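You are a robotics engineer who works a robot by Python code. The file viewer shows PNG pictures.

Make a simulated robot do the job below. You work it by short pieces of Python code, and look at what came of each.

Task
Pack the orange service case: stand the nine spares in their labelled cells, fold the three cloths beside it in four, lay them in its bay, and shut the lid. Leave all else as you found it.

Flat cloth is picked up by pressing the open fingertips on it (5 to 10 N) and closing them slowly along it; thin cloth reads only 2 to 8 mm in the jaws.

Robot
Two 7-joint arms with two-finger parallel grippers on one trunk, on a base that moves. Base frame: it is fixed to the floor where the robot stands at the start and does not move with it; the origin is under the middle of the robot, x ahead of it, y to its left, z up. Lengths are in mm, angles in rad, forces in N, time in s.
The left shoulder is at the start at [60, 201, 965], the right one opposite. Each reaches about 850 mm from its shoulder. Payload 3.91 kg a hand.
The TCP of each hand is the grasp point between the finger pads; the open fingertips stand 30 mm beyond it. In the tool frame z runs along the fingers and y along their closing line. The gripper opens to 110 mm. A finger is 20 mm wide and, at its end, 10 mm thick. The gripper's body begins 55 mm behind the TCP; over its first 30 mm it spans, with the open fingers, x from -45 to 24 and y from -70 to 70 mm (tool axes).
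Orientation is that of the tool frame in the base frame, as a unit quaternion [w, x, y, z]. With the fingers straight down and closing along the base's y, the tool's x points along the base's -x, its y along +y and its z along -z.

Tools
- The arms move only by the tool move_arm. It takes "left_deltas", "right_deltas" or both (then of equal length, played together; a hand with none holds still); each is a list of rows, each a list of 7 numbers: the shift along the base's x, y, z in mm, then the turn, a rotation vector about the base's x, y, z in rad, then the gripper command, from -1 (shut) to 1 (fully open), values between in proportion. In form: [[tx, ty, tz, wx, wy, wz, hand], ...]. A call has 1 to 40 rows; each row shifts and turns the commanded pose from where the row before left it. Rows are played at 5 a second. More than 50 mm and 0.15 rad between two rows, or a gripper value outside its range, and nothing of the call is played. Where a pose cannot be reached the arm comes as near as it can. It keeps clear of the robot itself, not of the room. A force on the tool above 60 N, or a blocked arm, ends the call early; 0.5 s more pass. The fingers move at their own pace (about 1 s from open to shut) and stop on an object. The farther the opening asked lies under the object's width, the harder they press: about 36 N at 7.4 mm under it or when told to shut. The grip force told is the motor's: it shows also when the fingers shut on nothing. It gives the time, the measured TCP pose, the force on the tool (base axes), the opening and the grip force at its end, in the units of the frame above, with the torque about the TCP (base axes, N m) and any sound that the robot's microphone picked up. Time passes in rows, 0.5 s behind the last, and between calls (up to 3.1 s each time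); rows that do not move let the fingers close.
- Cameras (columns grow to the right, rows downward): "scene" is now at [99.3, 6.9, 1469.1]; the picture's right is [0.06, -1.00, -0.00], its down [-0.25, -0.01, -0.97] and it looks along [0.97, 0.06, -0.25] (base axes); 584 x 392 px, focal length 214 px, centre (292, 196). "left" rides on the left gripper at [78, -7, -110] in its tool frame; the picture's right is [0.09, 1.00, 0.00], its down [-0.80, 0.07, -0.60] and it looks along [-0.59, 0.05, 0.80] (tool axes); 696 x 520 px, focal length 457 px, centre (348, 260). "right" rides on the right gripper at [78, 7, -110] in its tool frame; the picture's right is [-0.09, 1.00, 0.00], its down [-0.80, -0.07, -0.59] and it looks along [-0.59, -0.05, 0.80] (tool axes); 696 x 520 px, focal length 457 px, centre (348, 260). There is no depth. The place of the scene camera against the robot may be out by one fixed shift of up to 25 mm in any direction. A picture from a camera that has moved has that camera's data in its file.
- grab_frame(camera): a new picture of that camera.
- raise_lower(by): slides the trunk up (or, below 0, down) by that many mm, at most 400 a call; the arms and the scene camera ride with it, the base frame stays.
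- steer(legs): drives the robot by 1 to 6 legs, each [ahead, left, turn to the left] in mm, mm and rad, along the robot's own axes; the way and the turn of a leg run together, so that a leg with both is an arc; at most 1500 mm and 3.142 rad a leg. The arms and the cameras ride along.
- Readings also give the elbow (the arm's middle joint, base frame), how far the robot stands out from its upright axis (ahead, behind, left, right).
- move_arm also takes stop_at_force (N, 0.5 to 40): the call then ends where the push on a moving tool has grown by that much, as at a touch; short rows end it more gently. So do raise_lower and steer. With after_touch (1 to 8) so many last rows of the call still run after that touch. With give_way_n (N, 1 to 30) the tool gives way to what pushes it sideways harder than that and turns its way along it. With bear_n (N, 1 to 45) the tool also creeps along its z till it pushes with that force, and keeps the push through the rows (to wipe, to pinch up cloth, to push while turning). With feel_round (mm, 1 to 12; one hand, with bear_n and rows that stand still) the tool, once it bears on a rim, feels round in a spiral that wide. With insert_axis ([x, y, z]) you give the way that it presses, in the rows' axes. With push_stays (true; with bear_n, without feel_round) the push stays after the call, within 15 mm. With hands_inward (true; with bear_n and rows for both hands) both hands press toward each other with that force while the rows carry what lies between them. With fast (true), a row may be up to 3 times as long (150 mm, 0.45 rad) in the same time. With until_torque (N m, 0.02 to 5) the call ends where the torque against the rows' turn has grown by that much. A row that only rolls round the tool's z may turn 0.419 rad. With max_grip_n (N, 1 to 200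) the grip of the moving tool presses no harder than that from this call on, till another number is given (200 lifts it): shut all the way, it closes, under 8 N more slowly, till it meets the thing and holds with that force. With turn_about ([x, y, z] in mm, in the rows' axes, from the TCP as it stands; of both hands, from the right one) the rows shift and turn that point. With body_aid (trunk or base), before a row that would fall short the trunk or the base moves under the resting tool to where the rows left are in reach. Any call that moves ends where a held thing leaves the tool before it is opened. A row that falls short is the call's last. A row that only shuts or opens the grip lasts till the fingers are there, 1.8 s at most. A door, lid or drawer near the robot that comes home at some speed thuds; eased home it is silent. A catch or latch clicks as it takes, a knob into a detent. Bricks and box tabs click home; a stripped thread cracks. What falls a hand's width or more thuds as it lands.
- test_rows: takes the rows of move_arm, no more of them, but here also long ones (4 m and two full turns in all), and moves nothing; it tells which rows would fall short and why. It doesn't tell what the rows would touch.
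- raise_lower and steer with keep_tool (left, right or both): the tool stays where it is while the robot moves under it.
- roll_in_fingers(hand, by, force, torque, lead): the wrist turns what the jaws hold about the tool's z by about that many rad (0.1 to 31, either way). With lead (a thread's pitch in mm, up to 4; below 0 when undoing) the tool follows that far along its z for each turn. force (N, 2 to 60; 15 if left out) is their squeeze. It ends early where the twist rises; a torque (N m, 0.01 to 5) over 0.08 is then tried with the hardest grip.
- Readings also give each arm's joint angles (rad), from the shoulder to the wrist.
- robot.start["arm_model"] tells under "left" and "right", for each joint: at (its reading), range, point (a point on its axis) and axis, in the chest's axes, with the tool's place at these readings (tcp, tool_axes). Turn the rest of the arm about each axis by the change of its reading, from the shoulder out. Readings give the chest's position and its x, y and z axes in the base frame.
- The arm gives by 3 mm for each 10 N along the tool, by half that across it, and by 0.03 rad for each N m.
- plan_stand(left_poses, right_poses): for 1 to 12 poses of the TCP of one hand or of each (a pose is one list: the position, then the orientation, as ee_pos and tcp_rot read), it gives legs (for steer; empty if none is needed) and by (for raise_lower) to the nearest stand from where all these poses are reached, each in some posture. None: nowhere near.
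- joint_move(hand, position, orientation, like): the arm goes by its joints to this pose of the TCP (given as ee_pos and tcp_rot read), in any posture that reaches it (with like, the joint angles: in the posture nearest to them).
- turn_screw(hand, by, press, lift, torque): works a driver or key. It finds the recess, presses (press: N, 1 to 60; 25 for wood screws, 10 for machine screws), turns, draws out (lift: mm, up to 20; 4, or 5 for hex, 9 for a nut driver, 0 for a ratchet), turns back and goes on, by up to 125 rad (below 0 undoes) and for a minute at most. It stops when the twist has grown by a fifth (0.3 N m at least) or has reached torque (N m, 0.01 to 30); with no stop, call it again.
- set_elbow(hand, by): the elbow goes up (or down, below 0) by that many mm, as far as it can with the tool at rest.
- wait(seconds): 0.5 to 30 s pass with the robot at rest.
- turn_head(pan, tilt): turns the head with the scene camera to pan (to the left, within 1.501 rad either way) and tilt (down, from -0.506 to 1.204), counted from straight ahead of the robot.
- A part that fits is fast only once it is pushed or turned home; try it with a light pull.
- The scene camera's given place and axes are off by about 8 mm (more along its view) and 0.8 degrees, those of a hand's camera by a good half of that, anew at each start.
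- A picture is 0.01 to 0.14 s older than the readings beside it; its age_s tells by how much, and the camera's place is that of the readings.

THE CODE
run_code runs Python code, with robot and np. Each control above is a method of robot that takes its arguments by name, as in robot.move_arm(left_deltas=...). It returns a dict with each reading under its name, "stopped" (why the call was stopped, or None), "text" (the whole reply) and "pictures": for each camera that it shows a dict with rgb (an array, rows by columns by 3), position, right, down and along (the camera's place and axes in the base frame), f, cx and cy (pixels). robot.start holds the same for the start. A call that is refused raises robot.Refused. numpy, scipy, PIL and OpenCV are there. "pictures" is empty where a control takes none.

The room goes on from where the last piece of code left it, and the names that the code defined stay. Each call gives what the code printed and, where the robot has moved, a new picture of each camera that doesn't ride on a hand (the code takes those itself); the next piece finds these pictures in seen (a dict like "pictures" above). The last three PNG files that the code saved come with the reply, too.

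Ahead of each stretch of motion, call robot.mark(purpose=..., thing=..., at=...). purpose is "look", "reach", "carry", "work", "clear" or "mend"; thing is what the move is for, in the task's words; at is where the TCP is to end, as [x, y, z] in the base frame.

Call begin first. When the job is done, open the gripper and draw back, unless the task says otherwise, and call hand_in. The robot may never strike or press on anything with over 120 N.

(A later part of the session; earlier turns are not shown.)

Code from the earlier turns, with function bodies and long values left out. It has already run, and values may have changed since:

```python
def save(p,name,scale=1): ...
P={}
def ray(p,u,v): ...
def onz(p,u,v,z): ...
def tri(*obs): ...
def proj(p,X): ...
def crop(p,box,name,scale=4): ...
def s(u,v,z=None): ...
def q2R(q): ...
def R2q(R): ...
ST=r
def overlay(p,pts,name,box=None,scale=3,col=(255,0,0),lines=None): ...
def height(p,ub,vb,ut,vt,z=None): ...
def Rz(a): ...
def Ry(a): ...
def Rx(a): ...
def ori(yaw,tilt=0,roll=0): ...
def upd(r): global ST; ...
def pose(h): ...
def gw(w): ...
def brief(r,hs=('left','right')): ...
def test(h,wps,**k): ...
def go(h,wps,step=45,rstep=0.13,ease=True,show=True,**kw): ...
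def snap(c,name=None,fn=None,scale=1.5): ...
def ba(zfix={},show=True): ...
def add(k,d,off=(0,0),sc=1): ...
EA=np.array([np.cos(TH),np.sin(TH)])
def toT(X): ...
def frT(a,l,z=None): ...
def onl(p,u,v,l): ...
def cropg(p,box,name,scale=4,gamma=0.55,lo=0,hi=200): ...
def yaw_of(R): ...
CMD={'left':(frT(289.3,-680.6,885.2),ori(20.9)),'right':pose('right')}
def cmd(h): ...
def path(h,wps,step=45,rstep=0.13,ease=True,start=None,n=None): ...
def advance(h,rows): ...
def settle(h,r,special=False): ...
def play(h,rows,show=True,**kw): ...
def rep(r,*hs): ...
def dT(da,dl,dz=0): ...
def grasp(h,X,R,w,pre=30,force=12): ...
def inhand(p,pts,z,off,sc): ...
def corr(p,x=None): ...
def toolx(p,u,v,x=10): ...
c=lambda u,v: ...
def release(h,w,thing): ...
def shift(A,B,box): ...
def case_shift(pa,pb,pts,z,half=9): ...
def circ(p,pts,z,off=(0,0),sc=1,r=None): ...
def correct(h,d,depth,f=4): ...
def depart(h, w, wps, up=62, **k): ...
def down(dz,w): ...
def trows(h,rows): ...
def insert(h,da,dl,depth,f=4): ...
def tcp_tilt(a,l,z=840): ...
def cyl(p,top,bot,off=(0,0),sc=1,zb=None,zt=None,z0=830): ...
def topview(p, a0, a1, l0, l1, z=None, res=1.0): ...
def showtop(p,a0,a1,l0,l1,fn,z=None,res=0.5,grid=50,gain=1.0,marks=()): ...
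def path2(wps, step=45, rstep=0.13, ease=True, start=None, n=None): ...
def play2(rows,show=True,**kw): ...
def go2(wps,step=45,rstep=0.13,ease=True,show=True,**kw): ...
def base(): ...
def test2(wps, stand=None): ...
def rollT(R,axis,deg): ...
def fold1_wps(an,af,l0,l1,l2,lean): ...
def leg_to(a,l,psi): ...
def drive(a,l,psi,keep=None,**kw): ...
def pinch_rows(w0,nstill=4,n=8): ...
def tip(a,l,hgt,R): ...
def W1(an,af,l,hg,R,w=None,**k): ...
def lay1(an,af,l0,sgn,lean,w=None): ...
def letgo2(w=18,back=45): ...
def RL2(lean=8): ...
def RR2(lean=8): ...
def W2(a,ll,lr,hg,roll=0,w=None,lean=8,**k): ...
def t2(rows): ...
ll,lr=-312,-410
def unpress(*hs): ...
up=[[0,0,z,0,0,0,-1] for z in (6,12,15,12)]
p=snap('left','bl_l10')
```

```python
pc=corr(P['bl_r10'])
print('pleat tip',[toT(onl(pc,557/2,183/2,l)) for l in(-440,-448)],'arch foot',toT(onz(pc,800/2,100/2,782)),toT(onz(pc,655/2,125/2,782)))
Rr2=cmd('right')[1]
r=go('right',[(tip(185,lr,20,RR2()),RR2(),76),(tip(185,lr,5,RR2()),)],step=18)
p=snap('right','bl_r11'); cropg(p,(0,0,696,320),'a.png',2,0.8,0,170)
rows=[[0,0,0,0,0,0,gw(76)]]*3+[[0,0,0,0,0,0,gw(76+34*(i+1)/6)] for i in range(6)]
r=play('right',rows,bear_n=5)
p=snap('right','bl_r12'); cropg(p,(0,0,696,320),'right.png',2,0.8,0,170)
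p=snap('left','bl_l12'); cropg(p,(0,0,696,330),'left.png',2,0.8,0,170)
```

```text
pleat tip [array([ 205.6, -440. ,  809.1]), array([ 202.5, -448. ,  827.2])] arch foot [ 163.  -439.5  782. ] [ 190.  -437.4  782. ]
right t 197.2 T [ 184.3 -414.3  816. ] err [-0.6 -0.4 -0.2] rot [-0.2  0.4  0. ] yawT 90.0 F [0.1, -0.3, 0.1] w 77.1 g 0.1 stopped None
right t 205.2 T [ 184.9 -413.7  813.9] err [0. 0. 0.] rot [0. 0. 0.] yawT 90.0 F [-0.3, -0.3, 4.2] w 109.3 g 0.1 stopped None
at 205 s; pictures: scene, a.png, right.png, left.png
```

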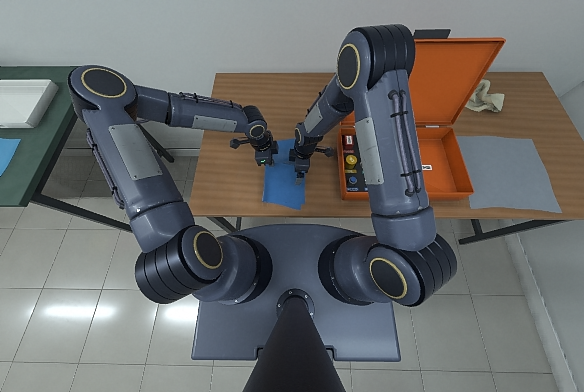

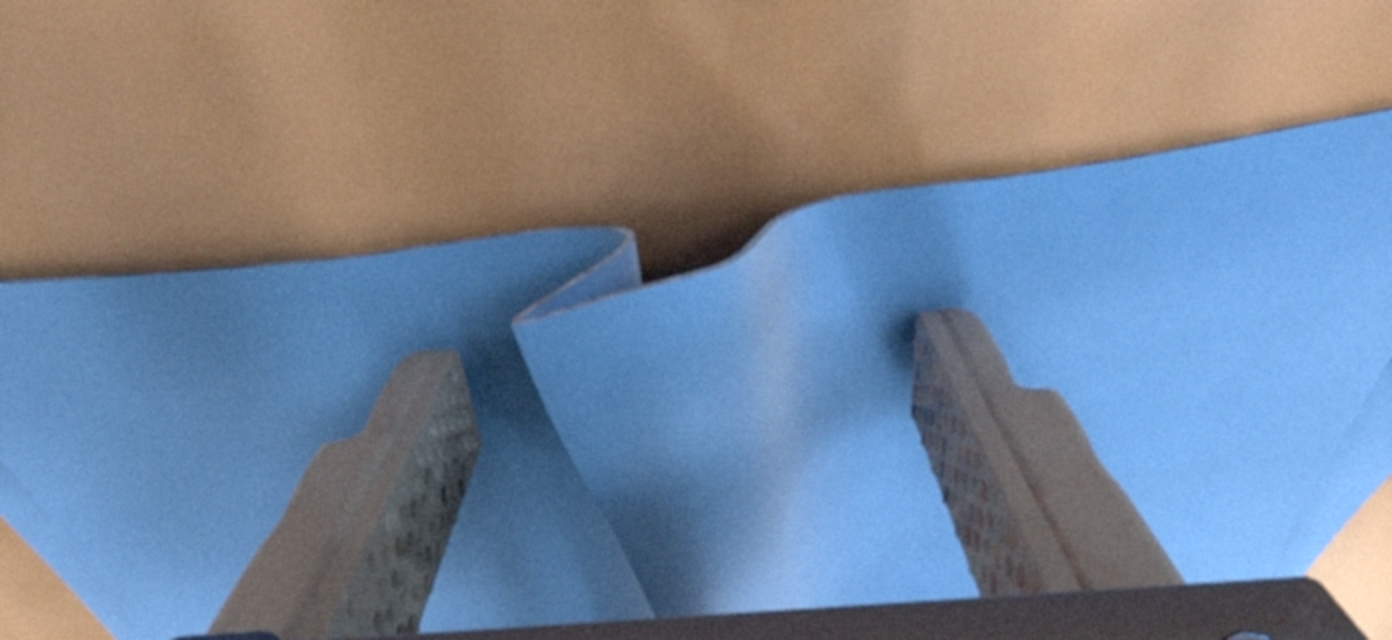

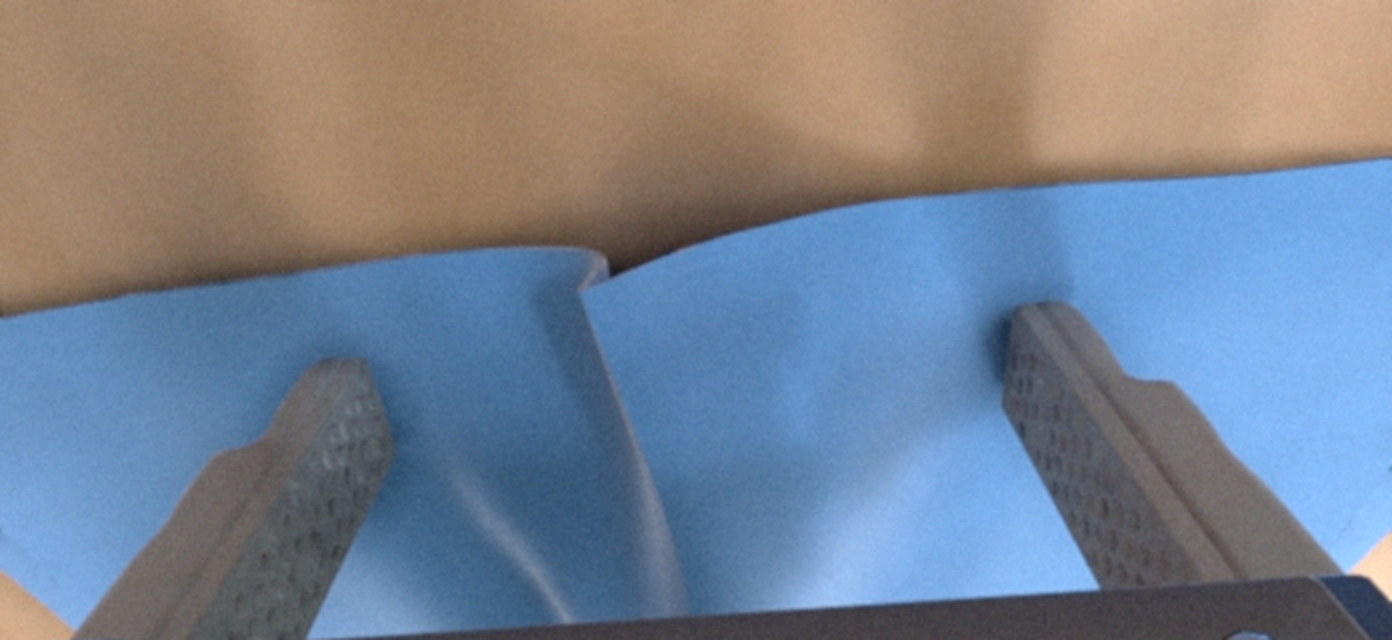

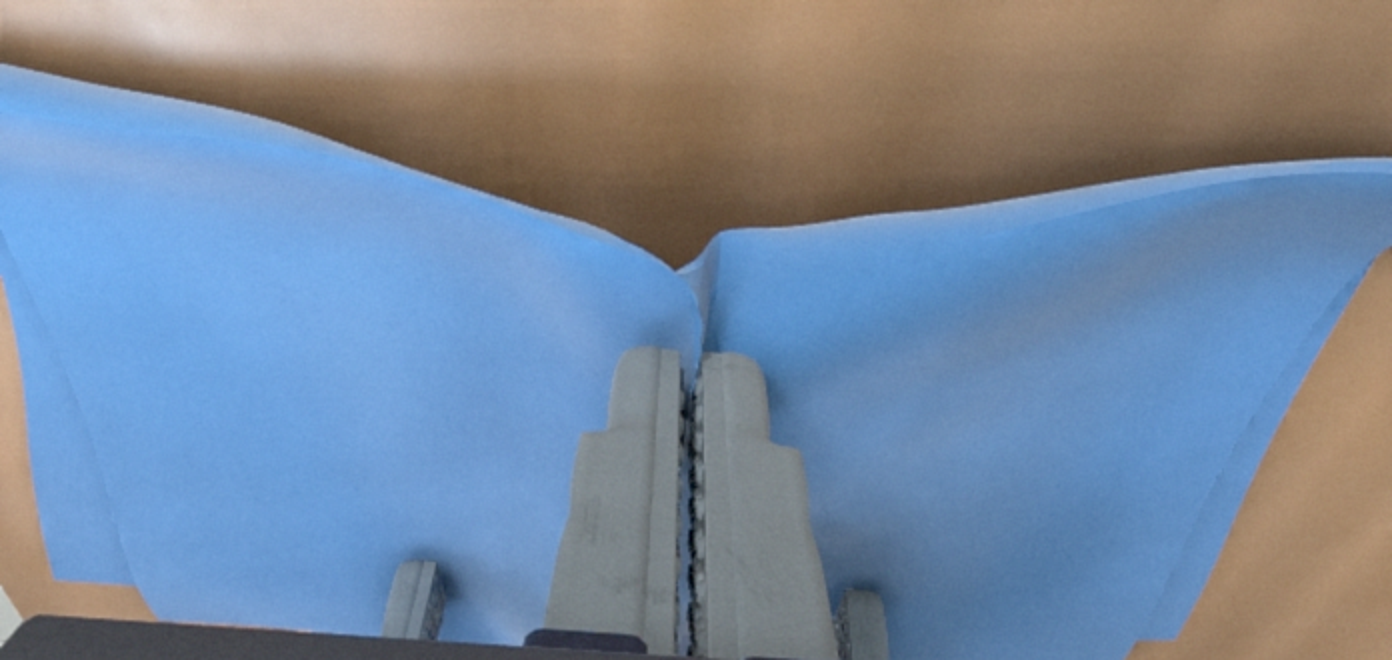

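```python
p=corr(P['bl_l12']); print([toT(onz(p,u/2,v/2,781)) for u,v in [(52,579),(133,586),(1176,640),(1136,643)]])
p=corr(P['bl_l10']); print([toT(onz(p,u/2,v/2,781)) for u,v in [(110,600),(198,604),(1114,657),(1080,657)]])
p=snap('scene','s10'); showtop(p,-20,400,-520,-220,'a.png',res=0.4,gain=1.3)
print(ST['left_contact_force'],ST['left_gripper_width'])
```

```text
[array([  20.4, -421.7,  781. ]), array([  42. , -422.3,  781. ]), array([ 340.4, -415.2,  781. ]), array([ 329.5, -417.7,  781. ])]
[array([  32. , -430.5,  781. ]), array([  56.7, -429.7,  781. ]), array([ 325.8, -426.2,  781. ]), array([ 315.7, -427.2,  781. ])]
[-0.2, -1.0, -0.6] 2.1
at 205 s; pictures: a.png
```

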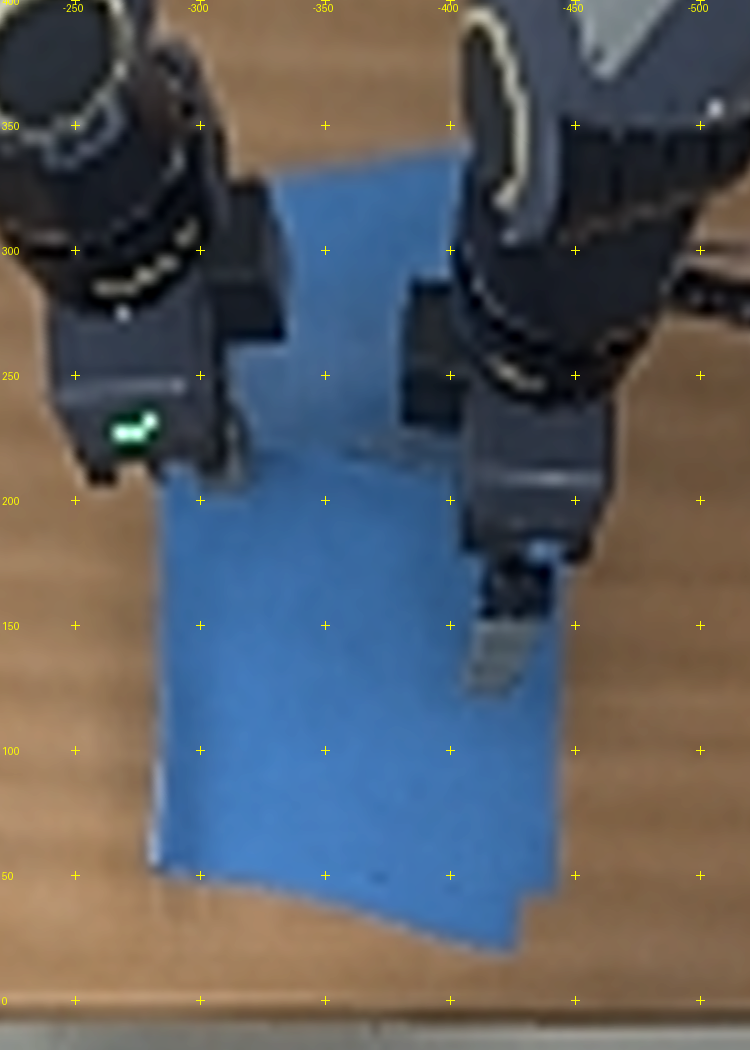

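```python
rows=[[0,0,0,0,0,0,gw(w)] for w in (102,93,83,72,60,48,36,26,18)]
r=play('right',rows,bear_n=5)
p=snap('right','bl_r13'); cropg(p,(0,0,696,320),'right.png',2,0.8,0,170)
p=snap('left','bl_l13'); cropg(p,(0,0,696,330),'left.png',2,0.8,0,170)
p=snap('scene','s11'); showtop(p,-20,400,-520,-220,'a.png',res=0.4,gain=1.3)
```

```text
right t 214.6 T [ 185.1 -413.8  813.9] err [0. 0. 0.] rot [0. 0. 0.] yawT 90.1 F [0.1, -0.1, 4.9] w 16.3 g 2.3 stopped None
at 215 s; pictures: scene, right.png, left.png, a.png
```

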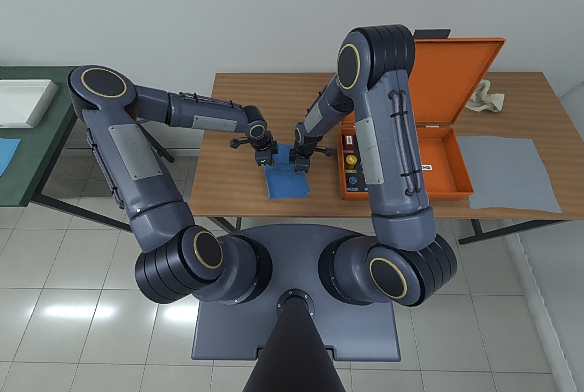

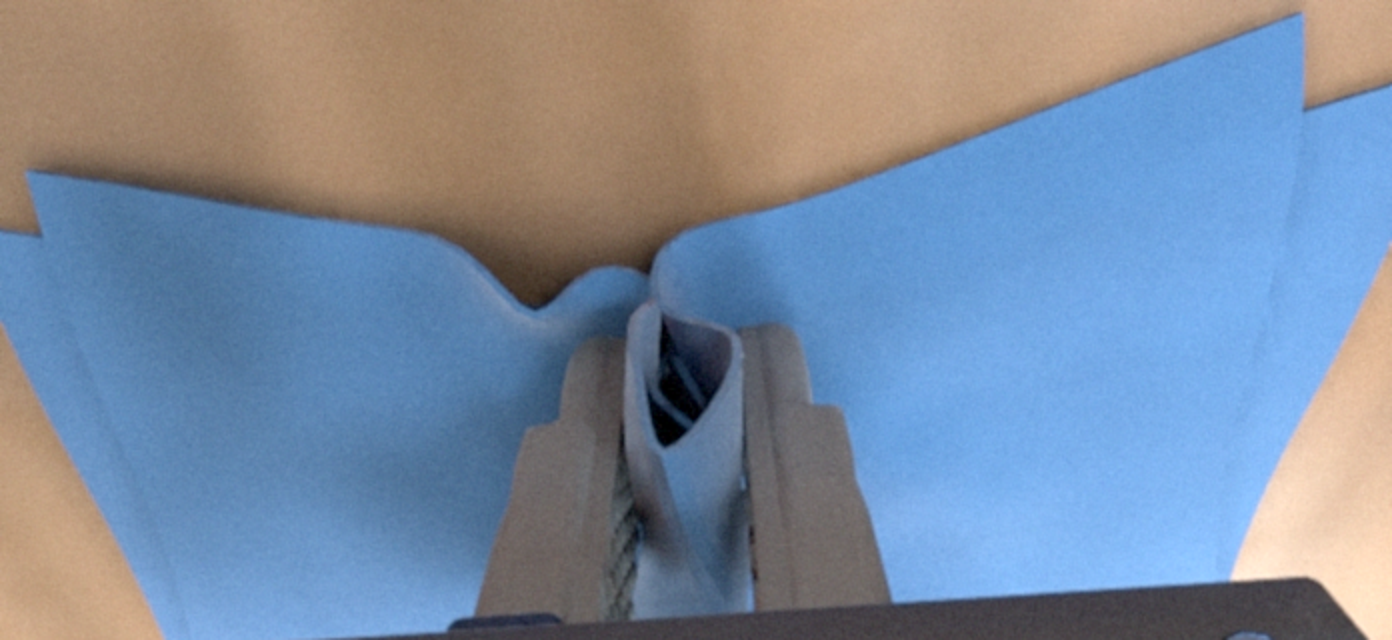

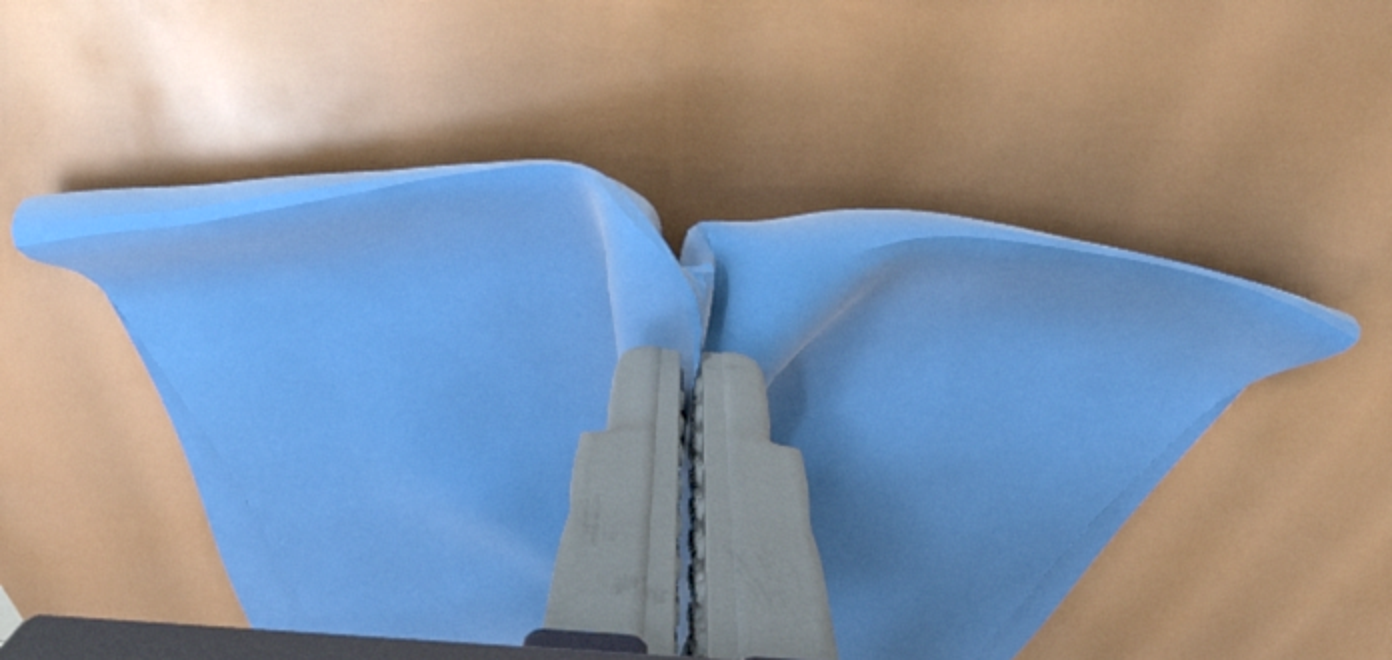

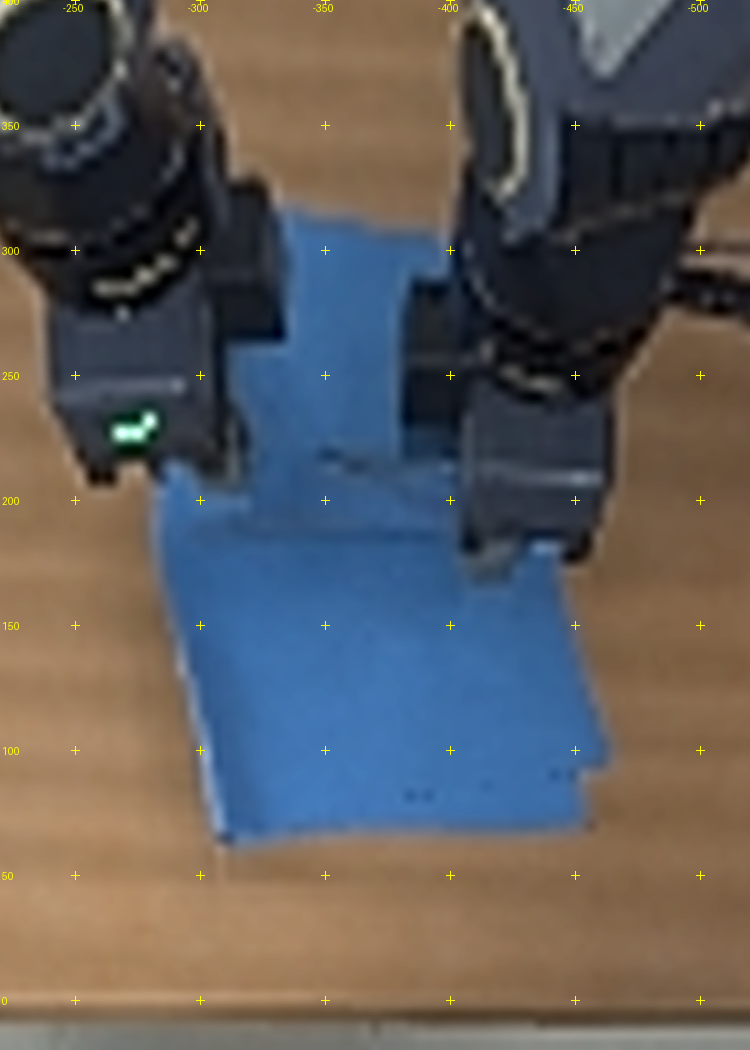

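```python
CMD['right']=(CMD['right'][0]-[0,0,1.5],CMD['right'][1])
r=play('right',[[0,0,7,0,0,0,gw(18)],[0,0,8,0,0,0,gw(18)],[0,0,4,0,0,0,gw(18)],[0,0,0,0,0,0,gw(9)],[0,0,0,0,0,0,-1]])
p=snap('right','bl_r14'); cropg(p,(0,0,696,320),'right.png',2,0.8,0,170)
p=snap('left','bl_l14'); cropg(p,(0,0,696,330),'left.png',2,0.8,0,170)
```

```text
right t 216.2 T [ 185.  -414.   830.9] err [ 0.  -0.2 -0.5] rot [-0.1  0.2 -0.1] yawT 90.0 F [0.3, -0.2, 0.2] w 4.2 g 28.8 stopped None
at 216 s; pictures: scene, right.png, left.png
```

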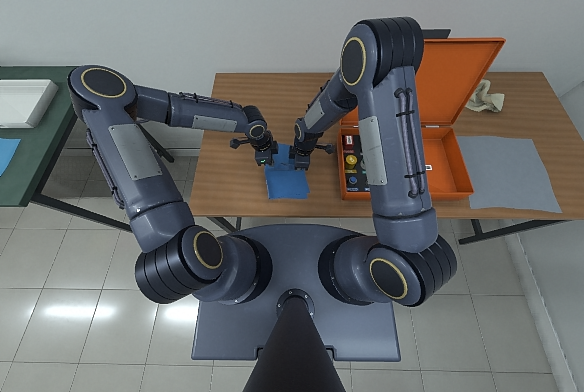

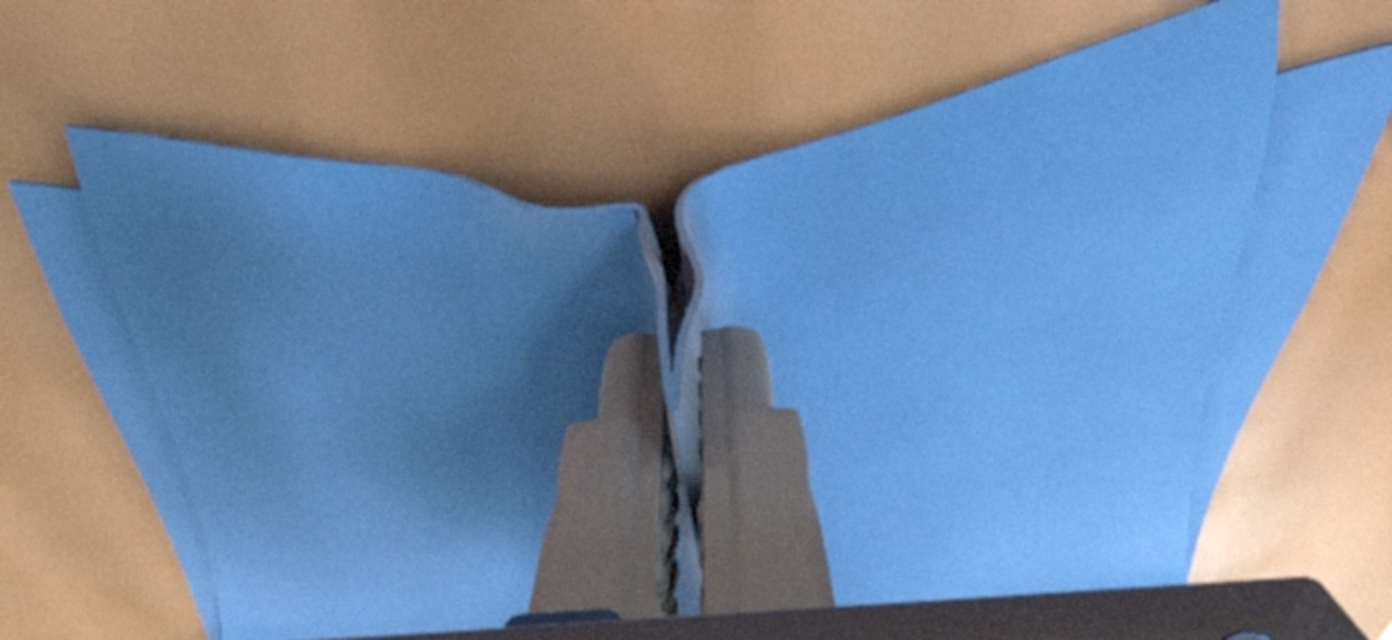

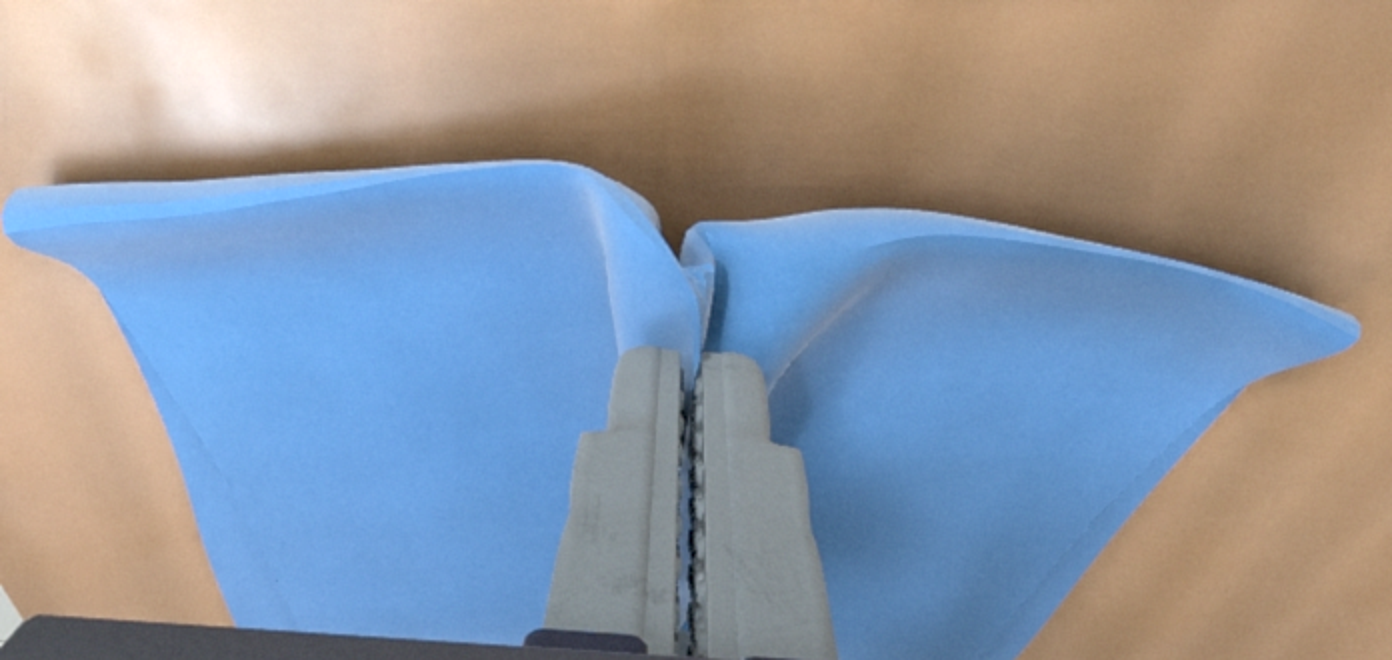

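```python
robot.mark(purpose="carry",thing="blue cloth",at=frT(120,-940,825).round().tolist())
pl,Rl=cmd('left');pr_,Rr2=cmd('right')
wps=[dict(left=(pl+[0,0,90],),right=(pr_+[0,0,90],),step=20),dict(left=(pl+dT(25,0,195),),right=(pr_+dT(29,0,195),),step=30)]
rows=path2(wps); t=t2(rows); print(len(rows['left']),t)
if 'every row' in t:
    r=play2(rows)
    p=snap('right','bl_r15'); cropg(p,(0,0,696,320),'right.png',2,0.8,0,170)
    p=snap('left','bl_l15'); cropg(p,(0,0,696,330),'left.png',2,0.8,0,170)
    p=snap('scene','s12'); crop(p,(220,70,380,220),'a.png',6)
```

```text
10 every row is in reach
left t 218.8 T [ 213.9 -308.7 1049.1] err [-0.6  1.1 -0.4] rot [-0.2  0.1 -0. ] yawT -90.2 F [0.0, -0.5, -0.3] w 2.1 g 36.0 stopped None
right t 218.8 T [ 213.2 -413.9 1026.6] err [-0.8 -0.5  0.2] rot [-0.1  0.2 -0.1] yawT 90.0 F [0.1, -0.2, -0.2] w 4.2 g 29.2 stopped None
at 220 s; pictures: scene, right.png, left.png, a.png
```

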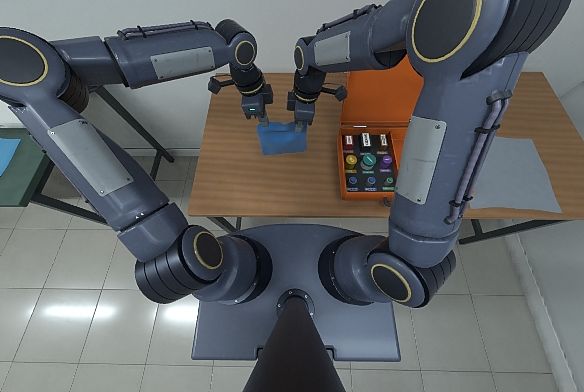

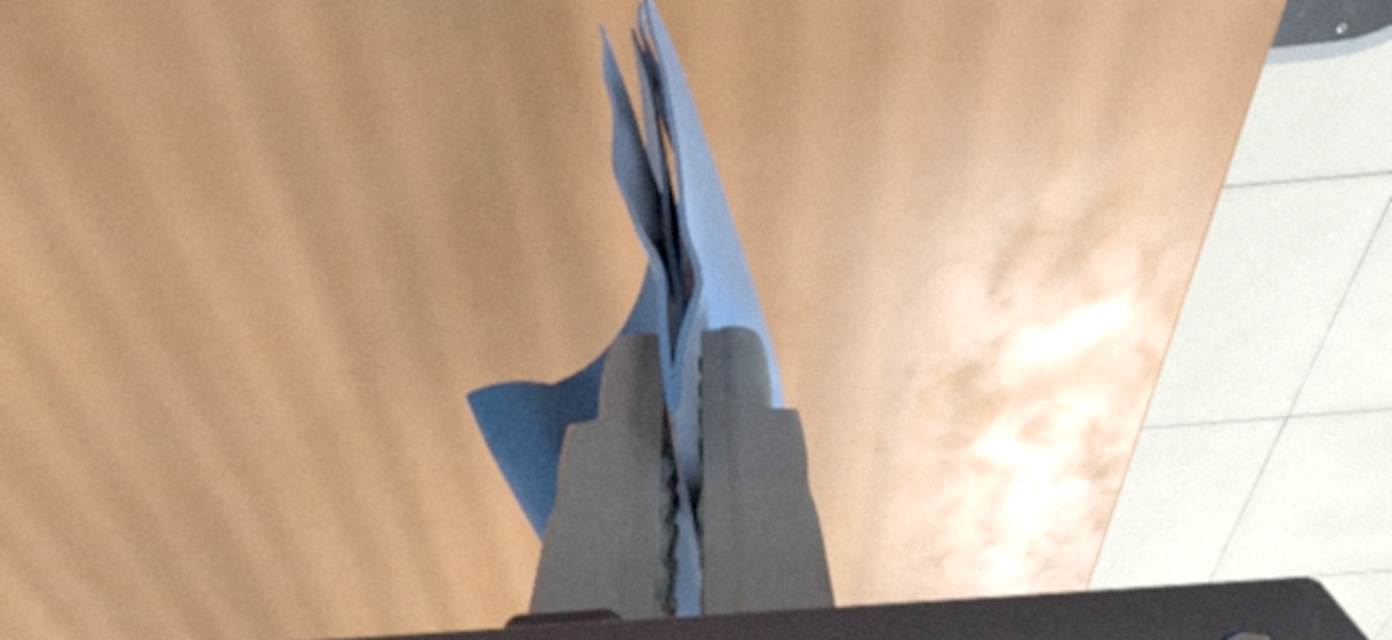

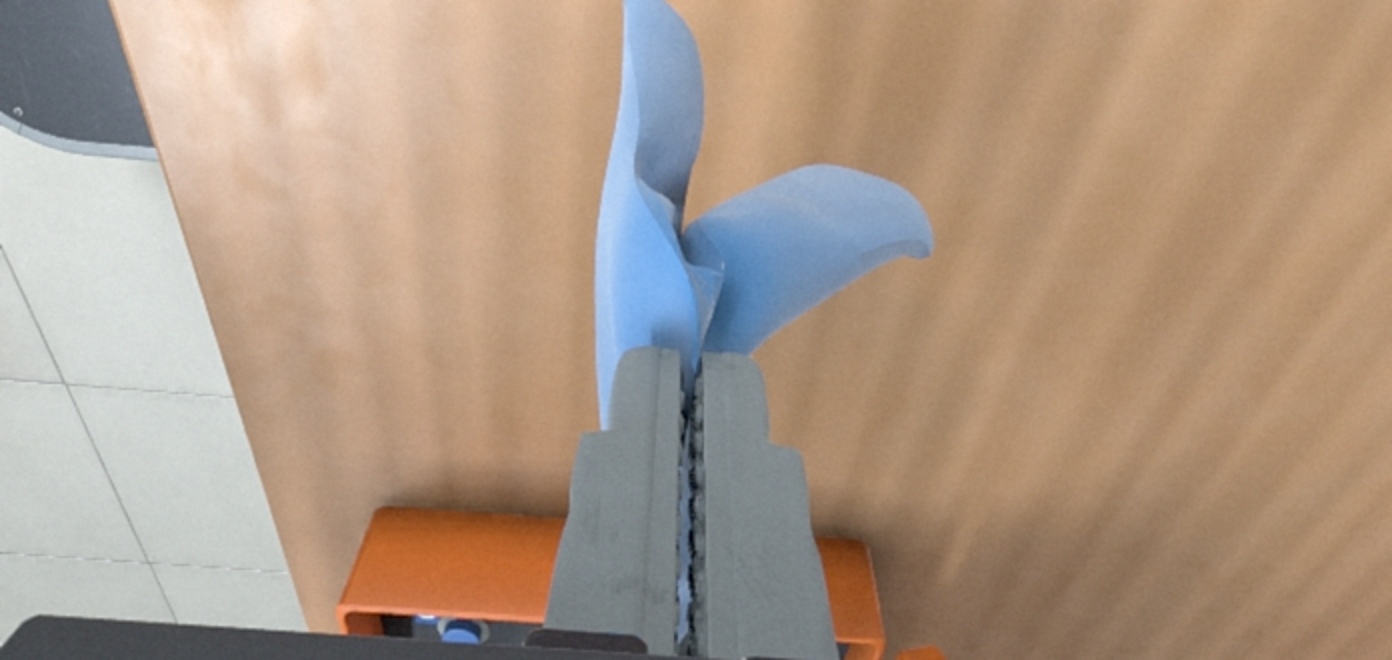

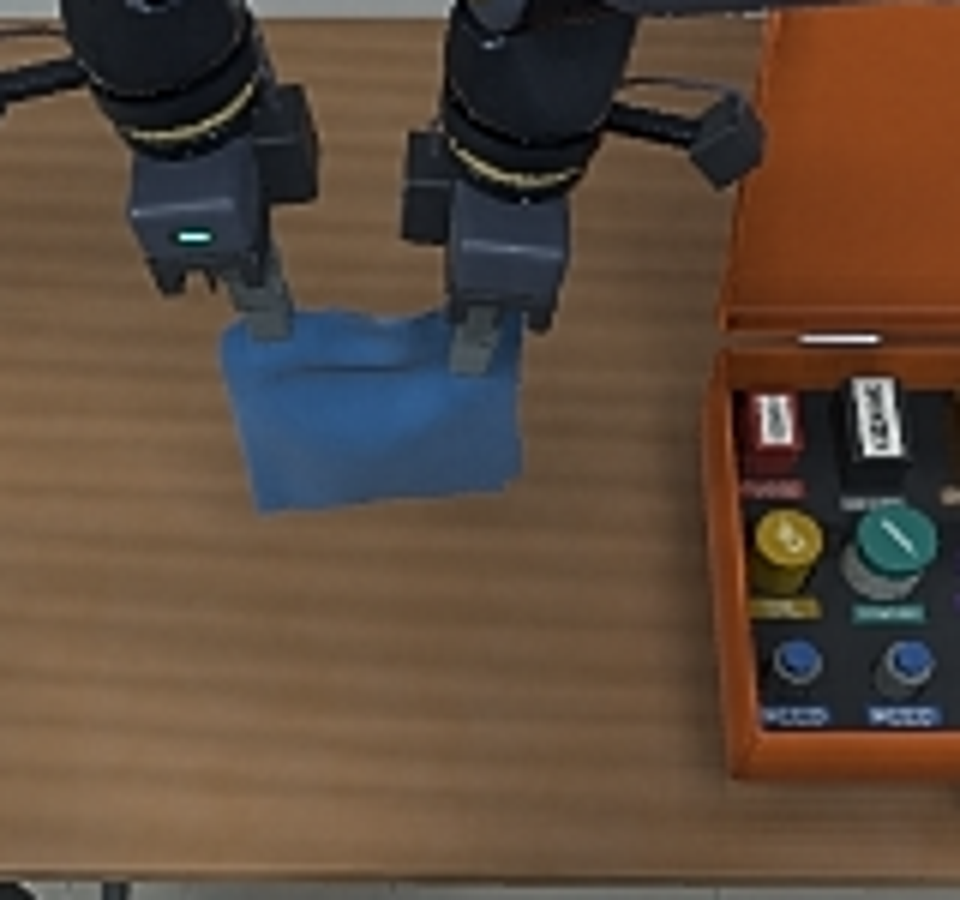

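```python
p=corr(P['bl_r']); print('bay',[toT(onz(p,u/1.5,v/1.5,784)) for u,v in [(217,263),(415,247),(126,12)]],[toT(onz(p,u/1.5,v/1.5,844)) for u,v in [(192,294),(428,268),(632,262)]])
r=drive(-256,-927,0)
p=snap('scene','s13'); crop(p,(200,70,380,230),'a.png',6)
p=snap('right','bl_r16'); cropg(p,(0,0,696,320),'right.png',2,0.8,0,200)
p=snap('left','bl_l16'); cropg(p,(0,0,696,330),'left.png',2,0.8,0,200)
```

```text
bay [array([  332.2, -1009.7,   784. ]), array([ 331. , -794.1,  784. ]), array([   92.8, -1006.3,   784. ])] [array([  336.6, -1015.5,   844. ]), array([ 327.2, -773.1,  844. ]), array([ 337. , -572.3,  844. ])]
leg [-2.21400e+00 -5.21185e+02 -1.00000e-02] now [-261.4 -923.7] -0.57 chest z 1137.8 [530.0, 290.0, 440.0, 300.0]
left t 223.8 T [ 211.2 -836.7 1048.6] err [0. 0. 0.] rot [0. 0. 0.] yawT -91.2 F [-0.1, -0.3, -0.4] w 2.1 g 35.7 stopped None
right t 223.8 T [ 208.5 -942.  1026.1] err [0. 0. 0.] rot [0. 0. 0.] yawT 89.0 F [0.3, -0.2, -0.1] w 4.2 g 29.7 stopped None
at 225 s; pictures: scene, a.png, right.png, left.png
```

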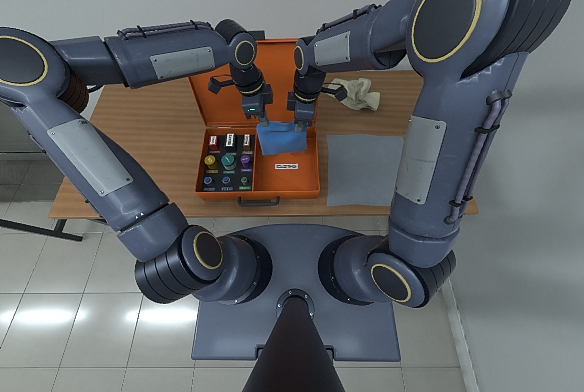

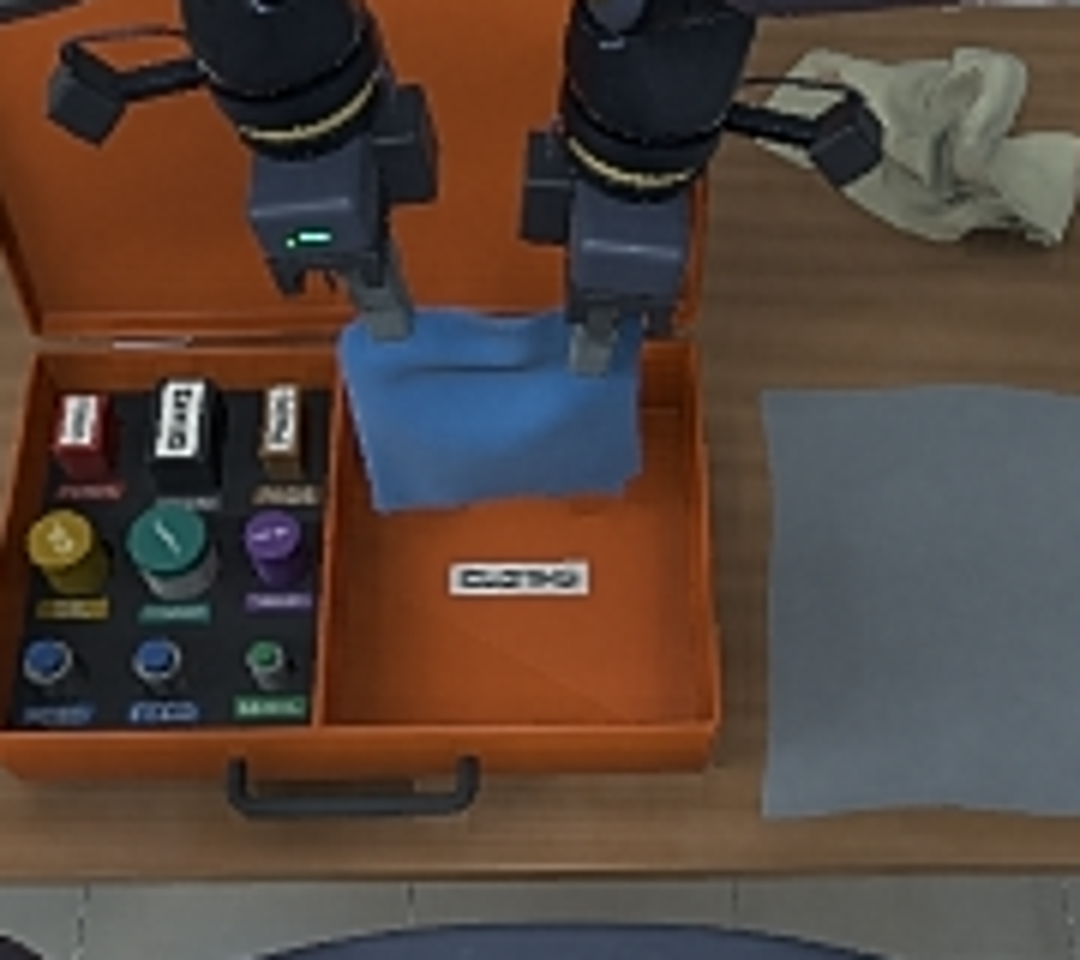

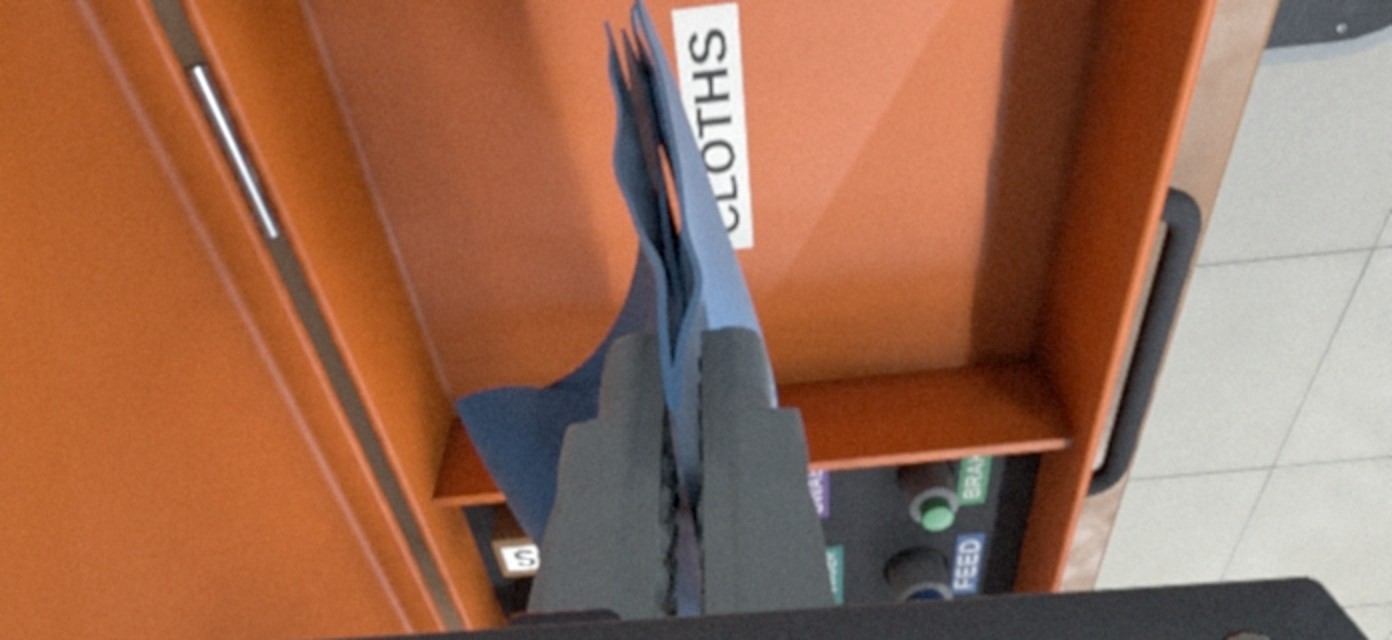

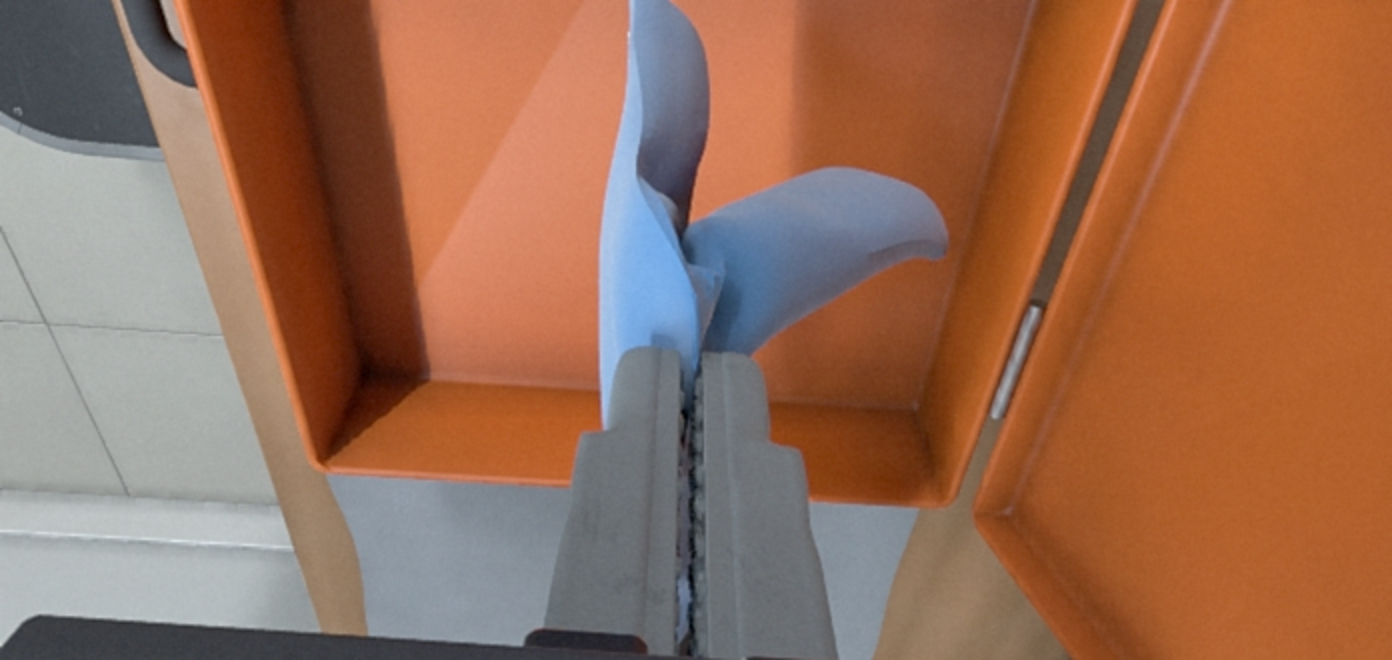

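```python
def tipof(h): p,R=cmd(h); return p+30*R[:,2]
tl,tr=toT(tipof('left')),toT(tipof('right')); print(tl,tr)
def lay2(prof,ll,lr,dz,floor,lean_end=15):
    out=[]
    for a,hg,f in prof:
        ph=np.radians(65*f); A,B=rollT(RL2(),'l',-lean_end*f),rollT(RR2(),'l',-lean_end*f)
        out.append(dict(left=(tip(a-dz*np.sin(ph),ll,floor+hg+dz*np.cos(ph),A),A),right=(tip(a,lr,floor+hg,B),B)))
    return out
print(rollT(RR2(),'l',-15)[:,2][:2]@EA)
prof=[(262,165,0),(261,141,0),(245,118,.1),(210,85,.3),(172,48,.6),(143,19,.9),(131,9,1)]
wps=lay2(prof,tl[1],tl[1]-97,22.5,6); wps[0]['step']=30
rows=path2(wps,step=20); t=t2(rows); print(len(rows['left']),t)
```

```text
[ 211.1 -840.7 1018.9] [ 208.2 -937.8  996.4]
0.2563002359472106
16 every row is in reach
at 225 s; pictures: scene
```

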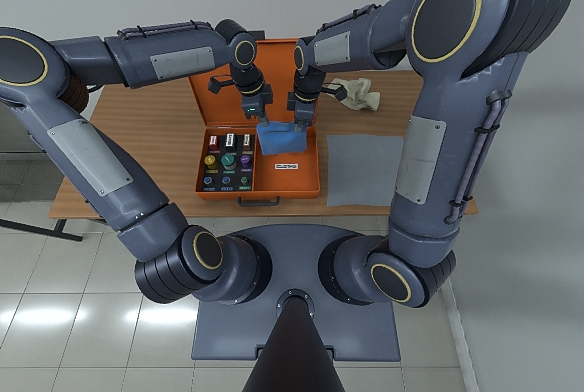

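```python
r=play2(rows)
p=snap('right','bl_r17'); cropg(p,(0,0,696,320),'right.png',2,0.8,0,200)
p=snap('left','bl_l17'); cropg(p,(0,0,696,330),'left.png',2,0.8,0,200)
p=snap('scene','s14'); crop(p,(220,100,360,220),'a.png',7)
```

```text
left t 229.4 T [ 102.5 -836.8  835.3] err [-0.2 -0.4  0.6] rot [-0.2  0.3  0.1] yawT -89.9 F [0.1, -0.3, -0.1] w 2.1 g 35.4 stopped None
right t 229.4 T [ 124.2 -940.8  827.7] err [0.4 1.3 2.5] rot [ 0.6 -0.7 -0.1] yawT 89.9 F [2.3, 2.9, 6.2] w 4.2 g 30.0 stopped None
at 229 s; pictures: scene, right.png, left.png, a.png
```

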